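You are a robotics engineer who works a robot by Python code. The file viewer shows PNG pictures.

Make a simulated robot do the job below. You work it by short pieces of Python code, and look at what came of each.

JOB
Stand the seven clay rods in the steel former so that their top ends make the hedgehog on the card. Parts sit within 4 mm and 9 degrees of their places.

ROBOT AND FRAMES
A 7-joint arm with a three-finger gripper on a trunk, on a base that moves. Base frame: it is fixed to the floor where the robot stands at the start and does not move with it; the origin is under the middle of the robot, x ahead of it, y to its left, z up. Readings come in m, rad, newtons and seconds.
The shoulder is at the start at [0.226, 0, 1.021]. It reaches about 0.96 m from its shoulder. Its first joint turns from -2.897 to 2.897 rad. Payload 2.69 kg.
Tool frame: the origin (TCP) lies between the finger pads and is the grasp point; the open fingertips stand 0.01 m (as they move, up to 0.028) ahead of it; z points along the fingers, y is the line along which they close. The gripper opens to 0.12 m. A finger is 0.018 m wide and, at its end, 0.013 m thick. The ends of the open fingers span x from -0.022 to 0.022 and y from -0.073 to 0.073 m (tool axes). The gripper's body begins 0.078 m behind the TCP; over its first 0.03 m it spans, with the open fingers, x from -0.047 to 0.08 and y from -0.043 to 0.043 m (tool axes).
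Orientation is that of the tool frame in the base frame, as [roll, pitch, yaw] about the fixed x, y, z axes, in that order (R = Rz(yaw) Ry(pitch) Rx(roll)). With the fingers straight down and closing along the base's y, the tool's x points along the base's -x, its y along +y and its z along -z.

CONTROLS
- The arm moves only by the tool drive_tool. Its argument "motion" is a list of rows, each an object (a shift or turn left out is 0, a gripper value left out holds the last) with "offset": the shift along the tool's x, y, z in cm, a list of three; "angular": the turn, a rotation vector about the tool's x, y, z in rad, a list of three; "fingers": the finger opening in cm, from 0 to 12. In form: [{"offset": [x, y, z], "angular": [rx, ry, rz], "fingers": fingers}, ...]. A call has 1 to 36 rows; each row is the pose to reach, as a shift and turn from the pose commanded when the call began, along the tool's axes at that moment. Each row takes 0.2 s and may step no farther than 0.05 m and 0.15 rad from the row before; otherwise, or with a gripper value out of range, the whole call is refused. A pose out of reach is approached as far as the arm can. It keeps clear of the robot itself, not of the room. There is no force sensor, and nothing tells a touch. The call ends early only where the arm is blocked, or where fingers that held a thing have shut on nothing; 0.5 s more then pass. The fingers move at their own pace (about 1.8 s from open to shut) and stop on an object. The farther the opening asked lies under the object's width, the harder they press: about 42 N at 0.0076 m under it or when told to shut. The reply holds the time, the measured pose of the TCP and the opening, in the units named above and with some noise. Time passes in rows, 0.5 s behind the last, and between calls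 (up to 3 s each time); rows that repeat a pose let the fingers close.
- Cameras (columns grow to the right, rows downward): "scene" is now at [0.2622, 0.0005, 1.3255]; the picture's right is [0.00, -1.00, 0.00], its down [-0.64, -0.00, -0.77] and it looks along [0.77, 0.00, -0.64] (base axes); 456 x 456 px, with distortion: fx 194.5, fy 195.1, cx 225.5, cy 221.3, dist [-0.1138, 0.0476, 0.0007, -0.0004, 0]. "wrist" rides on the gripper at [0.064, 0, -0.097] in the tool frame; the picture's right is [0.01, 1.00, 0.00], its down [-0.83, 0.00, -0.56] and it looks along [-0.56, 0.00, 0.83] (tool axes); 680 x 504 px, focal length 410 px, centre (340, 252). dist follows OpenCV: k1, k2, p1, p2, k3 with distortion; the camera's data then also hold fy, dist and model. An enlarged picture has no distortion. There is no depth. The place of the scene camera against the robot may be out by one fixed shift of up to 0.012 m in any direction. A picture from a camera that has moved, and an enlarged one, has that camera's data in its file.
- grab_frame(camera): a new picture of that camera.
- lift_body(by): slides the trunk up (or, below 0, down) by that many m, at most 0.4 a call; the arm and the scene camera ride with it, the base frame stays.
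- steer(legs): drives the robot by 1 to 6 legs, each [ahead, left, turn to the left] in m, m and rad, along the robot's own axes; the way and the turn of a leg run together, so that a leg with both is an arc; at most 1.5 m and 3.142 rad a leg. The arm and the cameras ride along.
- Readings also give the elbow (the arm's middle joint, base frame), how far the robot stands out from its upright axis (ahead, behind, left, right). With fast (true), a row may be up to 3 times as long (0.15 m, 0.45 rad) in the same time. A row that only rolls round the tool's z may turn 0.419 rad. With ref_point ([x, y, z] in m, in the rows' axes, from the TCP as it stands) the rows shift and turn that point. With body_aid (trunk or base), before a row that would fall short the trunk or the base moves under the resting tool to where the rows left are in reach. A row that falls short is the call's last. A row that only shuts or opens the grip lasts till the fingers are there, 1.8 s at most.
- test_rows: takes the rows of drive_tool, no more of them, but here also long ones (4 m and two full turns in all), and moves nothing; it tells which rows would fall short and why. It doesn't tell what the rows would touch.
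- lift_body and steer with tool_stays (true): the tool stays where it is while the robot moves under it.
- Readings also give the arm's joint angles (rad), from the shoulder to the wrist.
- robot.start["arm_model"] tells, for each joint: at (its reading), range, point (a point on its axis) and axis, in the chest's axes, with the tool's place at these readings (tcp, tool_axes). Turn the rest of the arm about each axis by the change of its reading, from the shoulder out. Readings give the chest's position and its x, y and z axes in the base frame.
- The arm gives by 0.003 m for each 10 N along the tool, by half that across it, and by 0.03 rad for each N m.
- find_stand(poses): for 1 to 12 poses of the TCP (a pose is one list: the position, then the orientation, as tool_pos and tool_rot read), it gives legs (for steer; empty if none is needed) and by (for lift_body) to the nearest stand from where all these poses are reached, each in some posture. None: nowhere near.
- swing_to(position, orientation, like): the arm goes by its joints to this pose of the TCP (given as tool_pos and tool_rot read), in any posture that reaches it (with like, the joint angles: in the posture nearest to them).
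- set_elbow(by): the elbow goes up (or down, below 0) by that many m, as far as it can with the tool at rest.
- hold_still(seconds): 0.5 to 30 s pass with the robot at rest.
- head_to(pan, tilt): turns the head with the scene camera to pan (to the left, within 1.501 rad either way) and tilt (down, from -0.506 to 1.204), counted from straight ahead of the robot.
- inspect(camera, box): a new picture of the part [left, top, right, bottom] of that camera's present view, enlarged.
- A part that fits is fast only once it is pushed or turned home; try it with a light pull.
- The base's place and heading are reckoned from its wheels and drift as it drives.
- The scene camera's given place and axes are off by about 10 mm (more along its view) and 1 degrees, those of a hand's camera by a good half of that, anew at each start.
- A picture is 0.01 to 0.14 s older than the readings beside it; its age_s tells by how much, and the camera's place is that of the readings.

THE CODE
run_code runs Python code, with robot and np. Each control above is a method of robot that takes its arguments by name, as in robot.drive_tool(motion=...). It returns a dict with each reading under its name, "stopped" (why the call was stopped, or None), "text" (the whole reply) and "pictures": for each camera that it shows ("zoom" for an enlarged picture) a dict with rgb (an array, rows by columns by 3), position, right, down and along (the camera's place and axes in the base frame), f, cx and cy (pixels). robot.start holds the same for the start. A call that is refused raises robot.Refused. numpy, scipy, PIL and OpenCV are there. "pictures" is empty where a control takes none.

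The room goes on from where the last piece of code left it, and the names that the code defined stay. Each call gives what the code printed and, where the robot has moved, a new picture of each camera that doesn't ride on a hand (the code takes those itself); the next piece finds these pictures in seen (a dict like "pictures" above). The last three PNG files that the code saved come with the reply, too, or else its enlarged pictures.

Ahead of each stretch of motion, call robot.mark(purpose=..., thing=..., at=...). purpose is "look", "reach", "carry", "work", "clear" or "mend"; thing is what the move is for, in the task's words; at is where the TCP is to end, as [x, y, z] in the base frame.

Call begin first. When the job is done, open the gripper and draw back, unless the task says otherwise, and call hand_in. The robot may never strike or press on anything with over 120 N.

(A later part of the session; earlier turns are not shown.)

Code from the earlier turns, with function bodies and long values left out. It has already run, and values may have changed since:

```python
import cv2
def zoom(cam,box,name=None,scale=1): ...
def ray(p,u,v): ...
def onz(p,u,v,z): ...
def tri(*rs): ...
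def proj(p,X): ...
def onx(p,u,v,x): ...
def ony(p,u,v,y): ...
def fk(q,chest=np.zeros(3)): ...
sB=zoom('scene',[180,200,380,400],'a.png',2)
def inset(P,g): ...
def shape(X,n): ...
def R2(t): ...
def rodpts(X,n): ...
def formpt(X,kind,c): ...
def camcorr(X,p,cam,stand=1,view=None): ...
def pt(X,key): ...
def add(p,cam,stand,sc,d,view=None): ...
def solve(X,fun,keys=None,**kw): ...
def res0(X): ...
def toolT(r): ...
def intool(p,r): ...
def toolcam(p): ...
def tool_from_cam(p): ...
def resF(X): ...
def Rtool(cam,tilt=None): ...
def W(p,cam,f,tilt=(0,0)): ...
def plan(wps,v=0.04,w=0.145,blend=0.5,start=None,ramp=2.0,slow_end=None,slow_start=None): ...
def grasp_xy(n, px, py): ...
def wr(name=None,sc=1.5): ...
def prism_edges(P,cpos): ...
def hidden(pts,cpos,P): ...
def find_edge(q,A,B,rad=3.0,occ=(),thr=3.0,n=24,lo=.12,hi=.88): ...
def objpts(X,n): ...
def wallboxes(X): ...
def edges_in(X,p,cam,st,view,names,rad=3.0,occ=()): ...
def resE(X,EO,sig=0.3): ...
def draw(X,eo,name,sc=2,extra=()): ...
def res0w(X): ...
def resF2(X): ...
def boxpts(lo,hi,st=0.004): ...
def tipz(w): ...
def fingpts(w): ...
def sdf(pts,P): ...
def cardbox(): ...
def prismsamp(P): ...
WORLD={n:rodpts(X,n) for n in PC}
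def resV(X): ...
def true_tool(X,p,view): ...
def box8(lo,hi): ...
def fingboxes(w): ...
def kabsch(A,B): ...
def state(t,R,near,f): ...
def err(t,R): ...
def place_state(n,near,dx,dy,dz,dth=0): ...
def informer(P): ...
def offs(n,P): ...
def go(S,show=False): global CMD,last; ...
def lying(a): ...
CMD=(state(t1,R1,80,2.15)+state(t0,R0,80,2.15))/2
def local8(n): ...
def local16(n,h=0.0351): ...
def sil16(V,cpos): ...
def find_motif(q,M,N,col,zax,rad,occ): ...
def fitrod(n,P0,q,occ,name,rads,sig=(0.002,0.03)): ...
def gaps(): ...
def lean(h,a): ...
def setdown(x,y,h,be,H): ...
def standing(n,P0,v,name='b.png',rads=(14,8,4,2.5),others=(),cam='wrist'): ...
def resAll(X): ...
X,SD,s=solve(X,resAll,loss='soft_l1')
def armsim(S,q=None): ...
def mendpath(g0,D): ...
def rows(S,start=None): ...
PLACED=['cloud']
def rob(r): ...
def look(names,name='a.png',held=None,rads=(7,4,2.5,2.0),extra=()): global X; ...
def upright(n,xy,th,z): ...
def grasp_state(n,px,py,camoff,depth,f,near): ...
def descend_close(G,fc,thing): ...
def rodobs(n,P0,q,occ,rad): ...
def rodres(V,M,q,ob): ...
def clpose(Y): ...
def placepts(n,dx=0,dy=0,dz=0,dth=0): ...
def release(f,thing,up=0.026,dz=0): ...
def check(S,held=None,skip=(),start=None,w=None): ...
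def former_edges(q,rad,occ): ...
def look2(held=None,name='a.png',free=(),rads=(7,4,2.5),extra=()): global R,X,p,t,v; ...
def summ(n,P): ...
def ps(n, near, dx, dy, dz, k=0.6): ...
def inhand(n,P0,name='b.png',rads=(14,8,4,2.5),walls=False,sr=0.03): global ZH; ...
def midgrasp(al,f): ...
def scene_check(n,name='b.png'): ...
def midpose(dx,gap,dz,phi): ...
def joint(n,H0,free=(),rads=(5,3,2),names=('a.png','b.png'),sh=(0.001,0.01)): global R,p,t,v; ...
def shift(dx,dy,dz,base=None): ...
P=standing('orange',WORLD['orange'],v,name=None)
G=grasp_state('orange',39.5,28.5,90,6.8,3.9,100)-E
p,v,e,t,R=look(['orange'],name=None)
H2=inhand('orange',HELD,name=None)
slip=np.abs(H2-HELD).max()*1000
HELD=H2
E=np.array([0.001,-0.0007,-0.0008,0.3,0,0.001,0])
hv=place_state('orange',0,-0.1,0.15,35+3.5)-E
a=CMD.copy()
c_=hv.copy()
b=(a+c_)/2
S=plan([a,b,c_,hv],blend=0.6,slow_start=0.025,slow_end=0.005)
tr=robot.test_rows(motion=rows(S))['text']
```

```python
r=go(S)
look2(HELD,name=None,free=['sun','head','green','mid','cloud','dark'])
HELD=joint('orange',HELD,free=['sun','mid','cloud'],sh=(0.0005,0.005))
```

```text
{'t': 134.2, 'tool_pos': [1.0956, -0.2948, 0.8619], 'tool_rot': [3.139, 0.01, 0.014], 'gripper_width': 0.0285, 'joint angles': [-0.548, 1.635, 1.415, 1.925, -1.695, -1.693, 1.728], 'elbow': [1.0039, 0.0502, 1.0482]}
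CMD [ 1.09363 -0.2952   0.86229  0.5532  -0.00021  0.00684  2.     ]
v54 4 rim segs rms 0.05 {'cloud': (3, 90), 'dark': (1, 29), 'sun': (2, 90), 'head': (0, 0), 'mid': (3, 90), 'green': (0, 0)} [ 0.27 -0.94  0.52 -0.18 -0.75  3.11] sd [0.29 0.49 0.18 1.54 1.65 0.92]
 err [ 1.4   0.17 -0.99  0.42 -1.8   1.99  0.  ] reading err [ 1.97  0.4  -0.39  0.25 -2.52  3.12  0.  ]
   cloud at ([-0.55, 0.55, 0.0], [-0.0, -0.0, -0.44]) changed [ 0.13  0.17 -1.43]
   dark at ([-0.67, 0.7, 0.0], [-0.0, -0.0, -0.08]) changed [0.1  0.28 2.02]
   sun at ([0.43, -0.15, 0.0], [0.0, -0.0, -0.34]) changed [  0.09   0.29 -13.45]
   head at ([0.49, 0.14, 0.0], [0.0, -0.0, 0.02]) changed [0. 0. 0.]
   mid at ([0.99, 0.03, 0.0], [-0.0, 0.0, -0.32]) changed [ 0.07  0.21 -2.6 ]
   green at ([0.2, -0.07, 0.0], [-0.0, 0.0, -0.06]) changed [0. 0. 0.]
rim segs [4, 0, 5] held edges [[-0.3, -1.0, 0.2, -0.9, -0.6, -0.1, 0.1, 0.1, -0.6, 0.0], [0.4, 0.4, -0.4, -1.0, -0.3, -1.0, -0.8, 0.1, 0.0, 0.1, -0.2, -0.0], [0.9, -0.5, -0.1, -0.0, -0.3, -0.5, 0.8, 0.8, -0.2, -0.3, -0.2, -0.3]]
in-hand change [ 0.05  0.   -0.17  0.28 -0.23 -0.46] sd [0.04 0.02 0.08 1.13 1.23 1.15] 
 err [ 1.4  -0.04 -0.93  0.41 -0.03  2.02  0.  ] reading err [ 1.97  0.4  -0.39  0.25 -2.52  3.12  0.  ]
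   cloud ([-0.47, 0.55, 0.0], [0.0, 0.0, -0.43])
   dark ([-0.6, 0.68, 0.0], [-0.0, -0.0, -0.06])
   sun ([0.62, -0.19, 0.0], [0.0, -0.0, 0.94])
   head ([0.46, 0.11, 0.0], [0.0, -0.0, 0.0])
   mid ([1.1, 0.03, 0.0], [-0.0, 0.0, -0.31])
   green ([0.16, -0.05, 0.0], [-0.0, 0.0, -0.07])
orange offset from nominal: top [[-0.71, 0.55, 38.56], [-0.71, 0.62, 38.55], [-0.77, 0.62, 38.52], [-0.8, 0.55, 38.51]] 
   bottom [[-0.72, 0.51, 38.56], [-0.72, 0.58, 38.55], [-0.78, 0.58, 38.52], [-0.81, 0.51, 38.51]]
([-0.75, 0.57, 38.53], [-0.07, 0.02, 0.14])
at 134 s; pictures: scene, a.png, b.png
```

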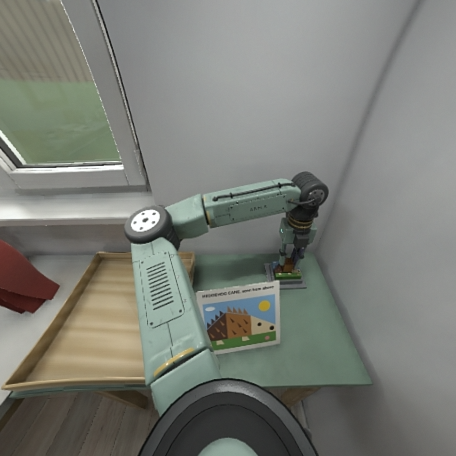

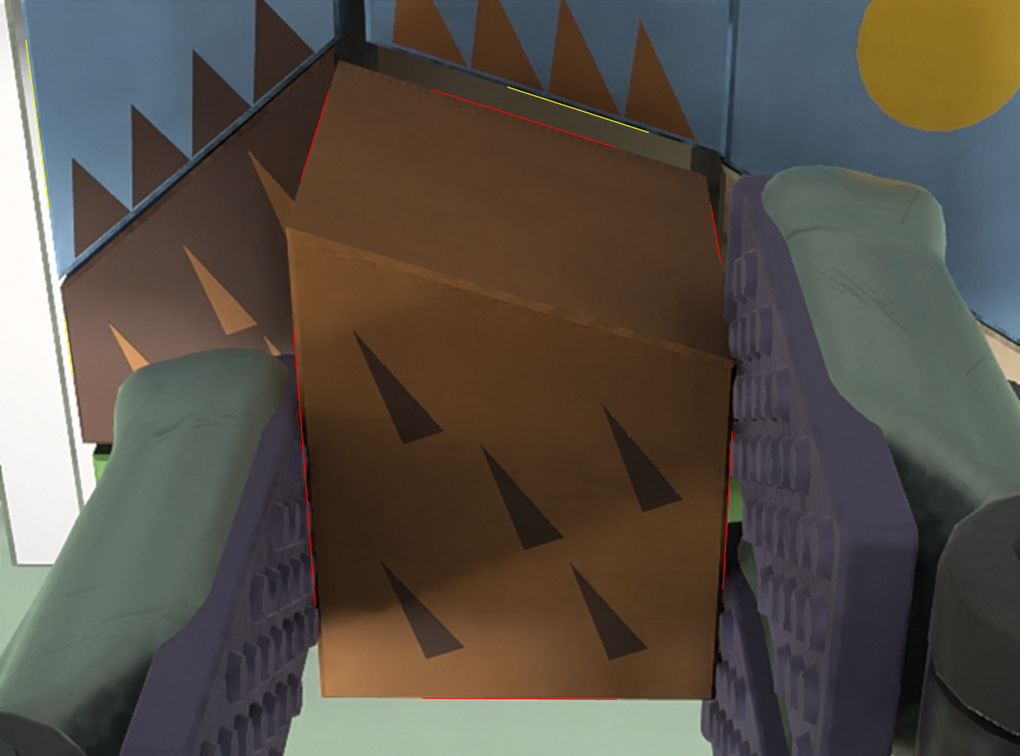

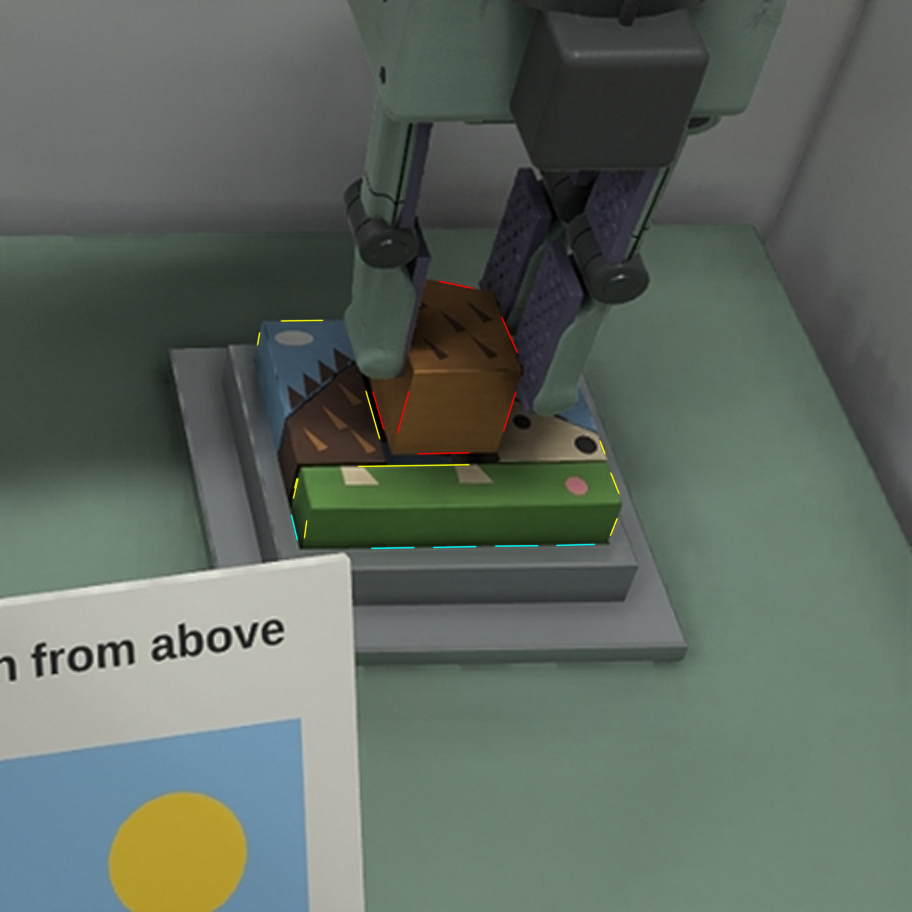

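```python
a=shift(0.6,-0.35,-1.2);a[3]-=0.2;b=shift(0,0,-6.8,a)
r=go(plan([a,b],v=0.003,blend=0.1,slow_start=0.0012))
HELD=joint('orange',HELD,free=['mid'],sh=(0.001,0.01),names=('a.png',None))
```

```text
{'t': 135.7, 'tool_pos': [1.0949, -0.2969, 0.8543], 'tool_rot': [3.14, 0.006, 0.007], 'gripper_width': 0.0285, 'joint angles': [-0.546, 1.625, 1.424, 1.932, -1.681, -1.688, 1.73], 'elbow': [1.003, 0.0498, 1.0481]}
CMD [ 1.09328 -0.2958   0.85429  0.3532  -0.00021  0.00684  2.     ]
rim segs [4, 0, 5] held edges [[-0.2, -0.8, -0.6, -0.1], [0.0, 0.2, -0.4, -1.0, -0.1, -1.1, -0.8, -0.2, -1.1, 0.1], [0.8, -0.2, -0.1, -0.1, -0.3, -0.3, -0.1, -0.1, 0.1, 0.1]]
in-hand change [-0.04  0.   -0.01  0.35 -2.27 -0.66] sd [0.06 0.02 0.08 1.43 2.42 1.34] 
 err [ 0.63 -0.81  0.21  0.13 -0.79  0.06  0.  ] reading err [ 1.62 -1.1   0.01  0.05 -1.42 -0.85  0.  ]
   cloud ([-0.44, 0.57, 0.0], [0.0, 0.0, -0.45])
   dark ([-0.56, 0.68, 0.0], [-0.0, -0.0, -0.0])
   sun ([0.65, -0.23, 0.0], [0.0, 0.0, 0.91])
   head ([0.41, 0.08, 0.0], [0.0, 0.0, 0.01])
   mid ([1.14, 0.02, 0.0], [-0.0, 0.0, -0.38])
   green ([0.13, -0.11, 0.0], [-0.0, 0.0, -0.06])
orange offset from nominal: top [[0.57, -0.42, 31.71], [0.56, -0.57, 31.72], [0.71, -0.57, 31.68], [0.75, -0.42, 31.66]] 
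   bottom [[0.57, -0.47, 31.71], [0.57, -0.62, 31.72], [0.71, -0.62, 31.68], [0.76, -0.47, 31.66]]
([0.65, -0.52, 31.69], [-0.09, -0.01, -0.3])
at 136 s; pictures: scene, a.png
```

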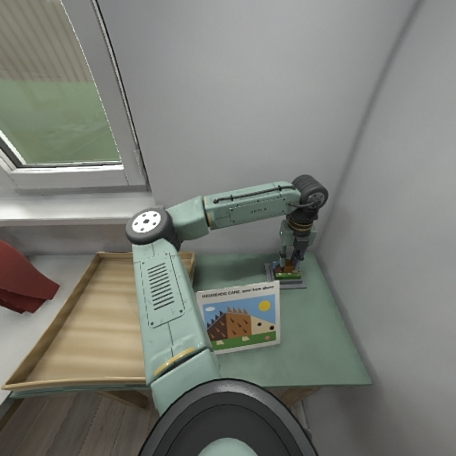

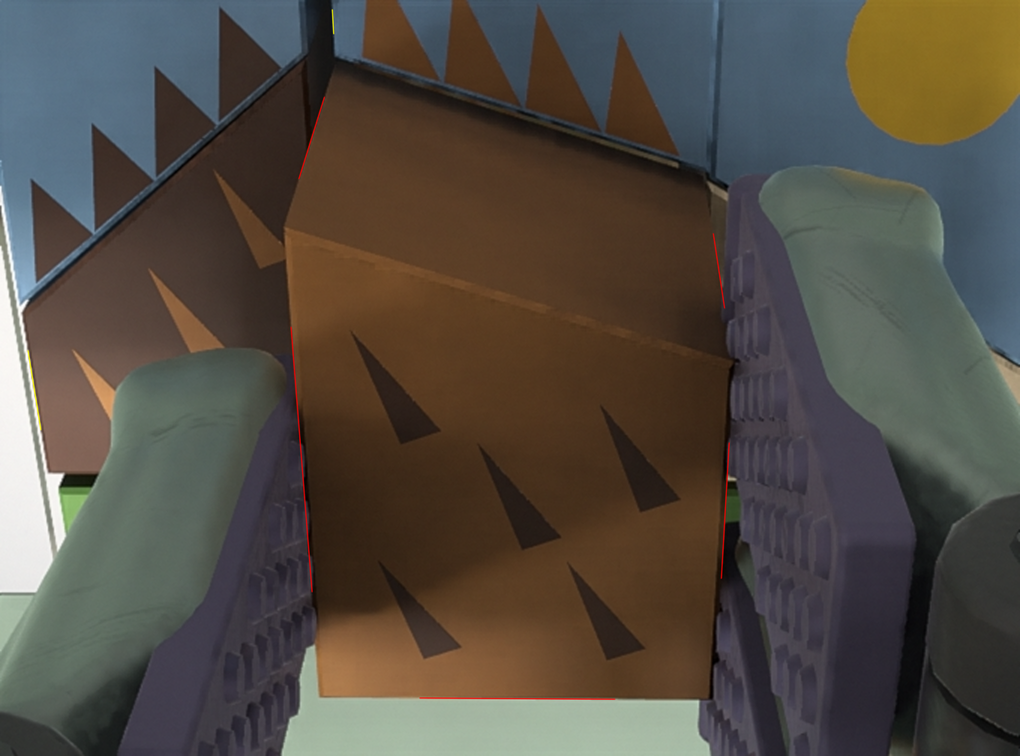

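```python
a=shift(-0.35,0.35,-4);a[3]+=0.1;b=shift(0,0,-15.5,a);c=shift(0,0,-19.2,a)
r=go(plan([a,b,c],v=0.006,blend=0.1,slow_end=0.003))
HELD=joint('orange',HELD,free=['mid'],sh=(0.001,0.01),names=('a.png','b.png'))
print('finger tips above the rods, mm',((fingpts(0.0285)@R.T+t)[:,2].min()-WORLD['dark'][:4,2].mean())*1000)
```

```text
{'t': 137.2, 'tool_pos': [1.0963, -0.2945, 0.832], 'tool_rot': [3.139, 0.006, 0.007], 'gripper_width': 0.0285, 'joint angles': [-0.552, 1.592, 1.461, 1.941, -1.635, -1.665, 1.733], 'elbow': [1.0044, 0.0509, 1.0302]}
CMD [ 1.09363 -0.29545  0.83109  0.4532  -0.00021  0.00684  2.     ]
rim segs [4, 0, 5] held edges [[0.5, -0.0, -0.1, -0.5, 0.1, -1.0], [0.6, -0.1, -0.3, -0.6, -0.5, -1.2], [0.1, 0.2, -0.1, 0.0]]
in-hand change [-0.15  0.02  0.15 -1.36 -3.62 -0.15] sd [0.09 0.06 0.09 3.93 3.49 1.62] 
 err [ 1.56  0.1   1.03  0.13 -0.77 -1.05  0.  ] reading err [ 2.67  0.95  0.91 -0.05 -2.42 -0.86  0.  ]
   cloud ([-0.45, 0.54, 0.0], [-0.0, -0.0, -0.46])
   dark ([-0.57, 0.72, 0.0], [-0.0, -0.0, -0.11])
   sun ([0.64, -0.19, 0.0], [0.0, -0.0, 0.83])
   head ([0.4, 0.04, 0.0], [0.0, 0.0, -0.02])
   mid ([1.15, 0.03, 0.0], [-0.0, 0.0, -0.31])
   green ([0.14, -0.08, 0.0], [-0.0, 0.0, -0.14])
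orange offset from nominal: top [[-0.66, 0.77, 9.2], [-0.66, 0.68, 9.24], [-0.57, 0.68, 9.14], [-0.54, 0.77, 9.06]] 
   bottom [[-0.61, 0.63, 9.2], [-0.61, 0.53, 9.24], [-0.52, 0.53, 9.14], [-0.49, 0.63, 9.06]]
([-0.58, 0.65, 9.16], [-0.23, -0.09, -0.2])
finger tips above the rods, mm 1.523511568491842
at 137 s; pictures: scene, a.png, b.png
```

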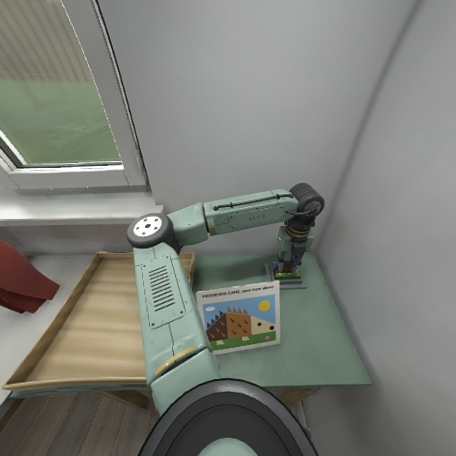

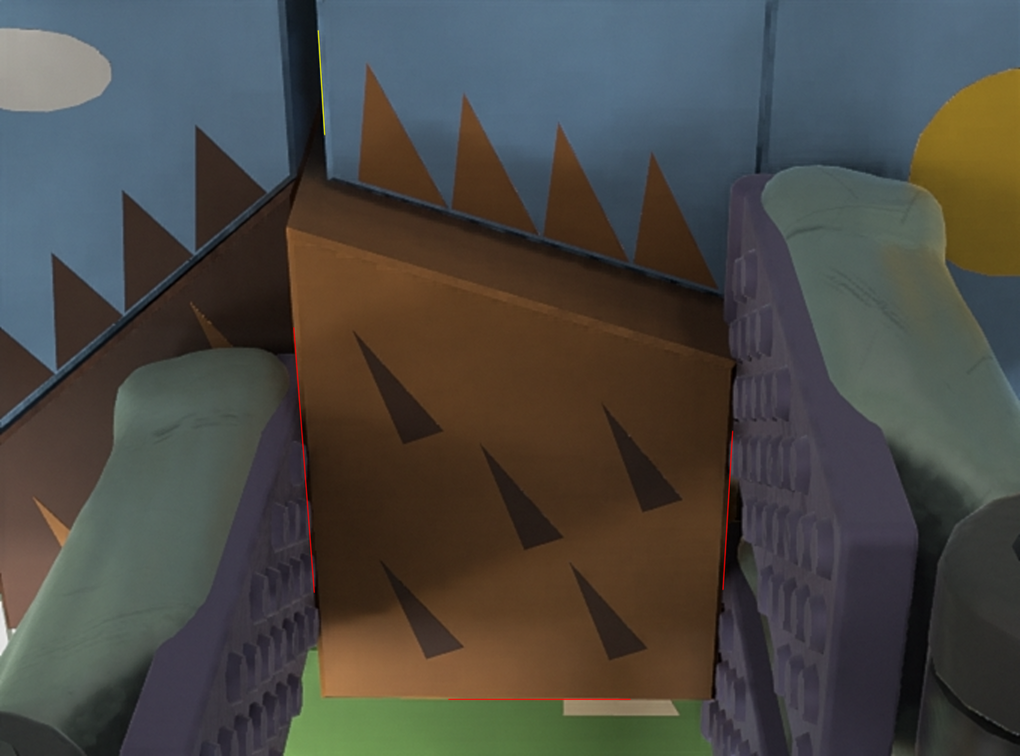

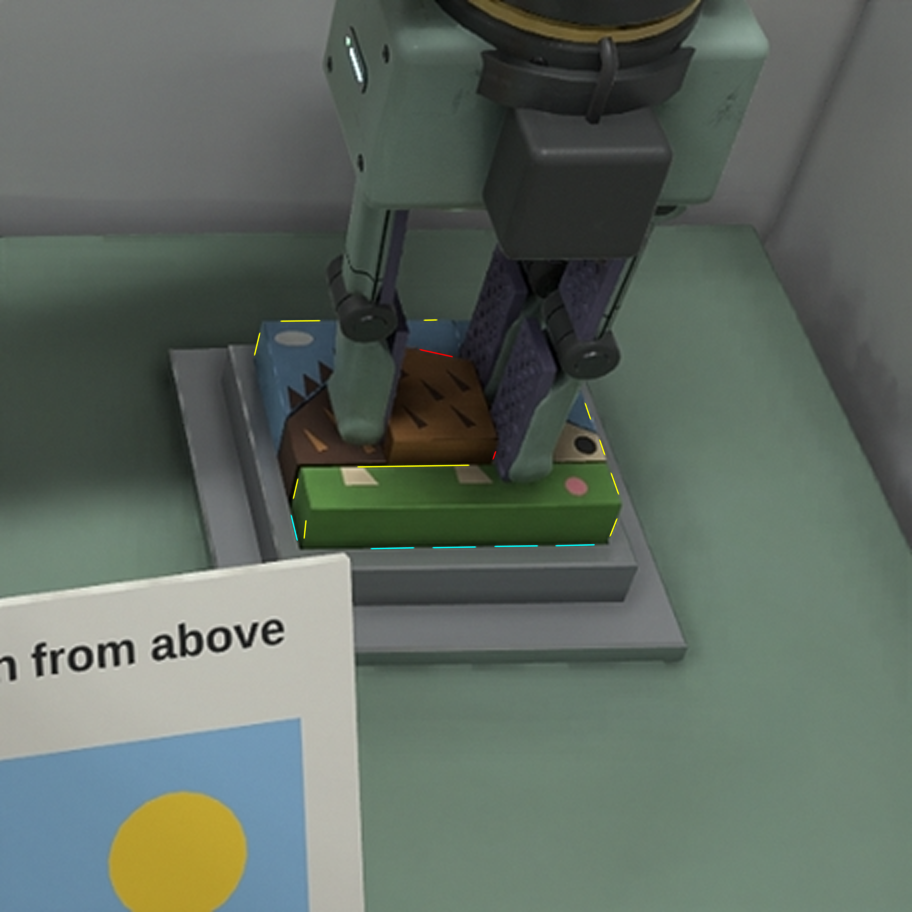

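```python
o=CMD.copy();o[6]=3.8
fin=o.copy();fin[:3]+=[-0.03,0,0.14];fin[6]=12
robot.mark(purpose='clear',thing='orange clay rod',at=[float(k) for k in fin[:3]])
r=go([o])
zoom('wrist',[200,90,470,320],'a.png',1.5);zoom('scene',[250,234,324,308],'b.png',2)
```

```text
{'t': 137.9, 'tool_pos': [1.0963, -0.2947, 0.8319], 'tool_rot': [3.138, 0.001, 0.007], 'gripper_width': 0.0372, 'joint angles': [-0.552, 1.592, 1.461, 1.943, -1.634, -1.663, 1.73], 'elbow': [1.0044, 0.0509, 1.0302]}
CMD [ 1.09363 -0.29545  0.83109  0.4532  -0.00021  0.00684  3.8    ]
at 138 s; pictures: scene, a.png, b.png
```

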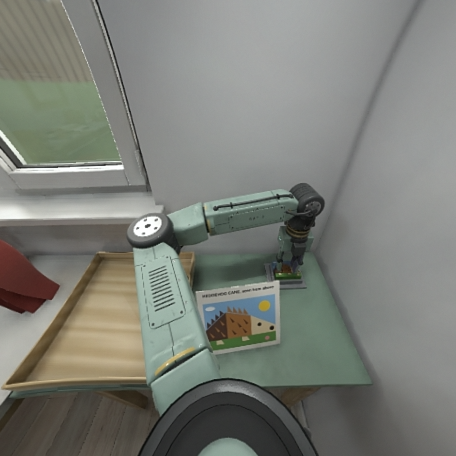

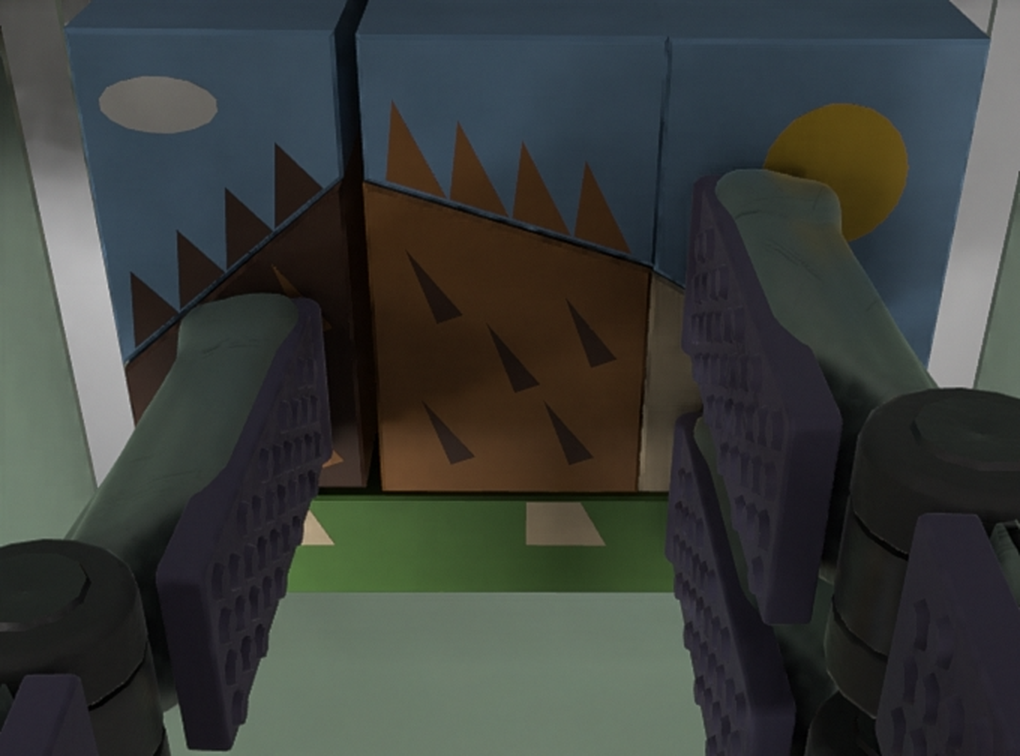

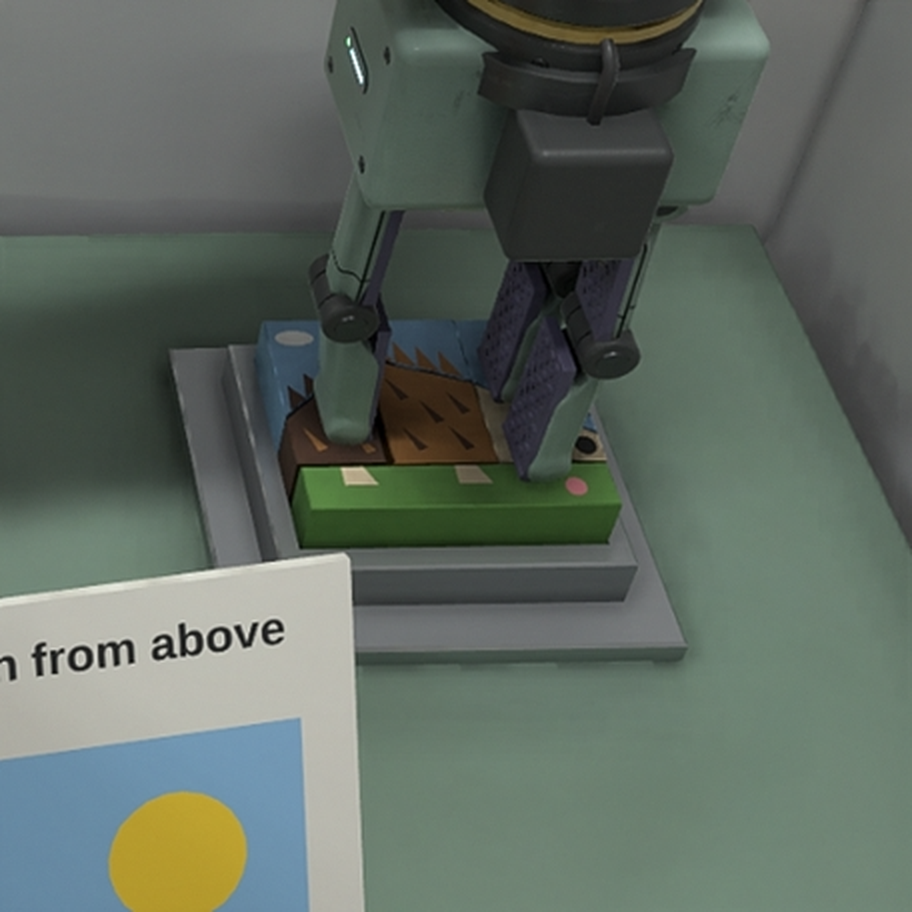

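```python
a=CMD.copy();a[2]+=0.025;a[6]=5
fin=CMD.copy();fin[:3]+=[-0.008,0,0.15];fin[6]=12
S=plan([a,fin],v=0.03,blend=0.5);check(S[1:],start=S[0],skip=['orange'])
robot.mark(purpose='clear',thing='orange clay rod',at=[float(k) for k in fin[:3]])
r=go(S)
PLACED.append('orange');WORLD['orange']=placepts('orange',0.7,0.3)
WORLD['sun']=placepts('sun',0.55,-0.2)
look2(free=PLACED,name=None)
for n in PLACED:
    P=standing(n,WORLD[n],v,name=None,rads=(4,2.5),others=[m for m in PLACED if m!=n])
U=proj(camcorr(X,p,'wrist',1,v),WORLD['plate'])
zoom('wrist',[int(k) for k in np.r_[np.maximum(U.min(0)-5,0),U.max(0)+5]],'a.png',1.5)
zoom('scene',[250,234,324,308],'b.png',2)
zc=zoom('scene',[180,200,380,400],'c.png',2)
g=lambda im:cv2.cvtColor(im[200:330,60:210],cv2.COLOR_RGB2GRAY).astype(np.float32)
print('card shift px',cv2.phaseCorrelate(g(sB['rgb']),g(zc['rgb'])))
```

```text
{'hand-green': (7.2, 0), 'hand-dark': (7.1, 0), 'hand-head': (7.0, 0), 'hand-cloud': (7.1, 0), 'hand-mid': (7.0, 0), 'hand-sun': (7.0, 0), 'hand-former': (24.0, 0)}
{'t': 140.1, 'tool_pos': [1.087, -0.2948, 0.9805], 'tool_rot': [3.138, 0.003, 0.007], 'gripper_width': 0.1196, 'joint angles': [-0.548, 1.869, 1.281, 1.831, -1.944, -1.758, 1.763], 'elbow': [0.9851, 0.0449, 1.138]}
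CMD [ 1.08563 -0.29545  0.98109  0.4532  -0.00021  0.00684 12.     ]
v58 4 rim segs rms 0.11 {'cloud': (3, 90), 'dark': (1, 90), 'sun': (2, 90), 'head': (1, 90), 'mid': (2, 90), 'green': (3, 90), 'orange': (0, 90)} [-0.14 -0.37 -0.6  -1.79  0.23  2.64] sd [0.42 0.5  0.18 1.45 1.44 0.98]
 err [ 1.46 -0.06 -0.27  0.06 -3.49 -1.96  0.  ] reading err [ 1.37  0.65 -0.59 -0.05 -3.4  -3.87  0.  ]
   cloud at ([-0.54, 0.55, 0.0], [0.0, 0.0, -0.51]) changed [ 0.01  0.09 -0.98]
   dark at ([-0.67, 0.67, 0.0], [0.0, 0.0, -0.05]) changed [-0.05  0.11  0.98]
   sun at ([0.57, -0.17, 0.0], [0.0, -0.0, -0.24]) changed [ 0.03 -0.02 -4.23]
   head at ([0.37, 0.18, 0.0], [0.0, 0.0, -0.19]) changed [ 0.15  0.03 -3.01]
   mid at ([1.06, 0.02, 0.0], [0.0, 0.0, -0.23]) changed [-0.01  0.09  1.4 ]
   green at ([-0.01, -0.06, 0.0], [-0.0, 0.0, -0.05]) changed [0.01 0.15 1.7 ]
   orange at ([0.79, 0.21, 0.0], [-0.0, 0.0, -0.26]) changed [-0.09 -0.09 -4.57]
fit cloud 4 edges rms 0.20 90 motif rms 0.32 moved [ 0.04 -0.05  0.36] [-0.04  0.04  0.07] axis [0.00066 0.0007  1.     ]
fit dark 3 edges rms 0.12 90 motif rms 0.26 moved [ 0.04 -0.03  0.17] [-0.05  0.   -0.  ] axis [0.00004 0.00081 1.     ]
fit sun 2 edges rms 0.30 90 motif rms 0.24 moved [0.05 0.09 0.6 ] [ 0.02  0.13 -0.09] axis [ 0.00224 -0.00037  1.     ]
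fit head 2 edges rms 0.49 90 motif rms 0.22 moved [0.09 0.07 0.44] [0.04 0.03 0.04] axis [ 0.00055 -0.00077  1.     ]
fit mid 3 edges rms 0.86 90 motif rms 0.36 moved [0.1  0.05 0.52] [ 0.18 -0.03 -0.16] axis [-0.00055 -0.00316  0.99999]
fit green 3 edges rms 0.19 90 motif rms 0.24 moved [-0.    0.02 -0.02] [ 0.02 -0.02 -0.07] axis [-0.00026 -0.00029  1.     ]
fit orange 2 edges rms 0.75 90 motif rms 0.27 moved [ 0.04 -0.01  0.21] [-0.01  0.02 -0.  ] axis [0.00032 0.00012 1.     ]
card shift px ((0.07556668273201694, 0.6073073298512384), 0.8840004619080344)
at 140 s; pictures: scene, a.png, b.png, c.png
```

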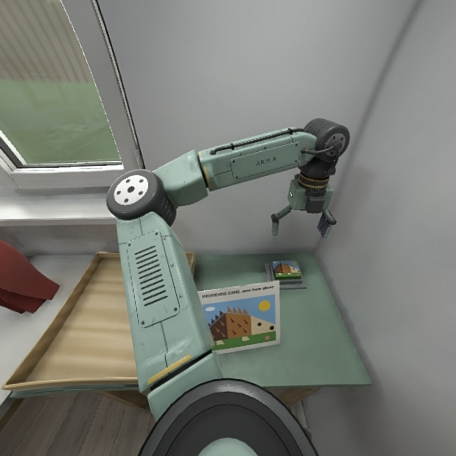

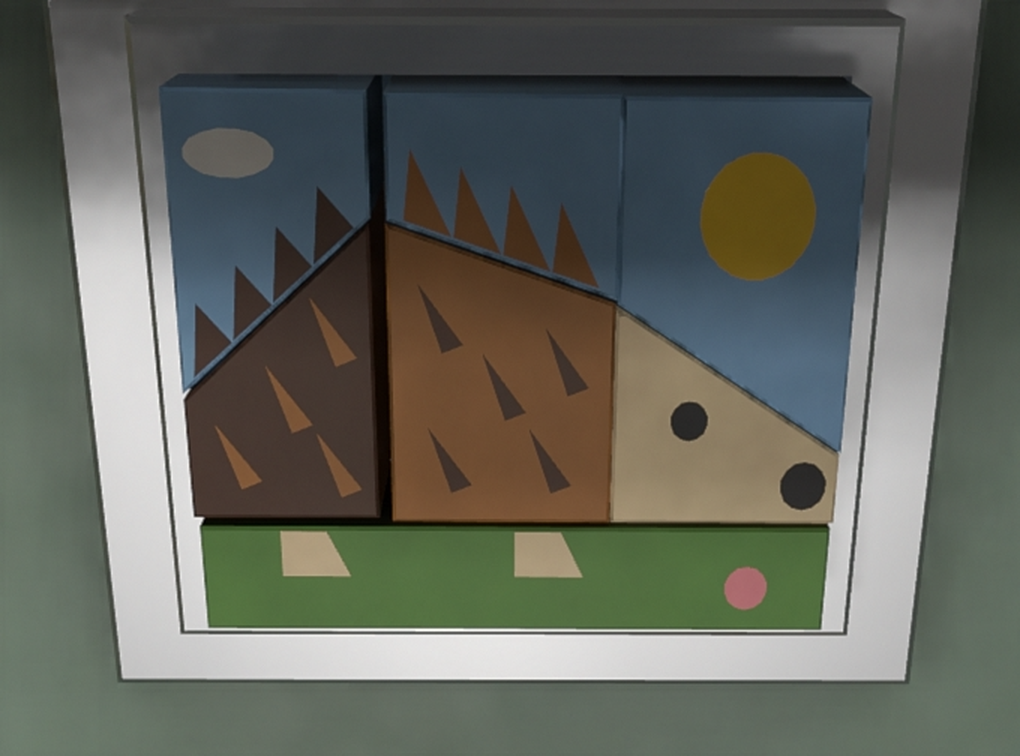

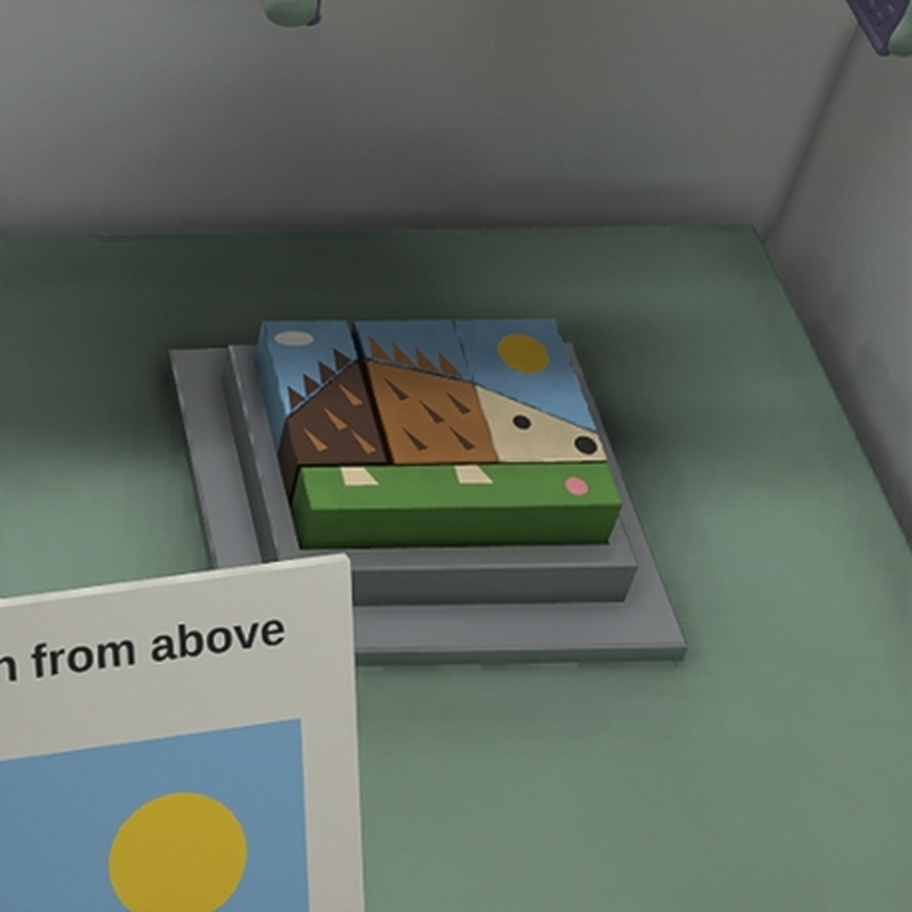

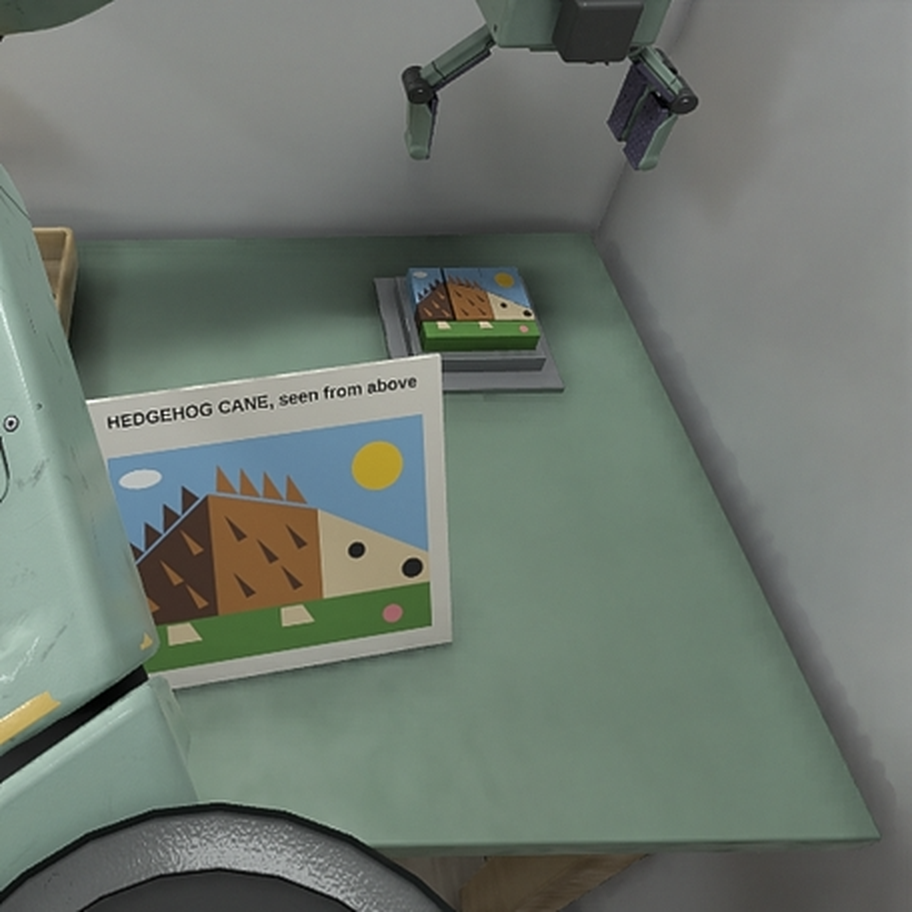

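Request:
hand_in()

```text
Handed in.
```

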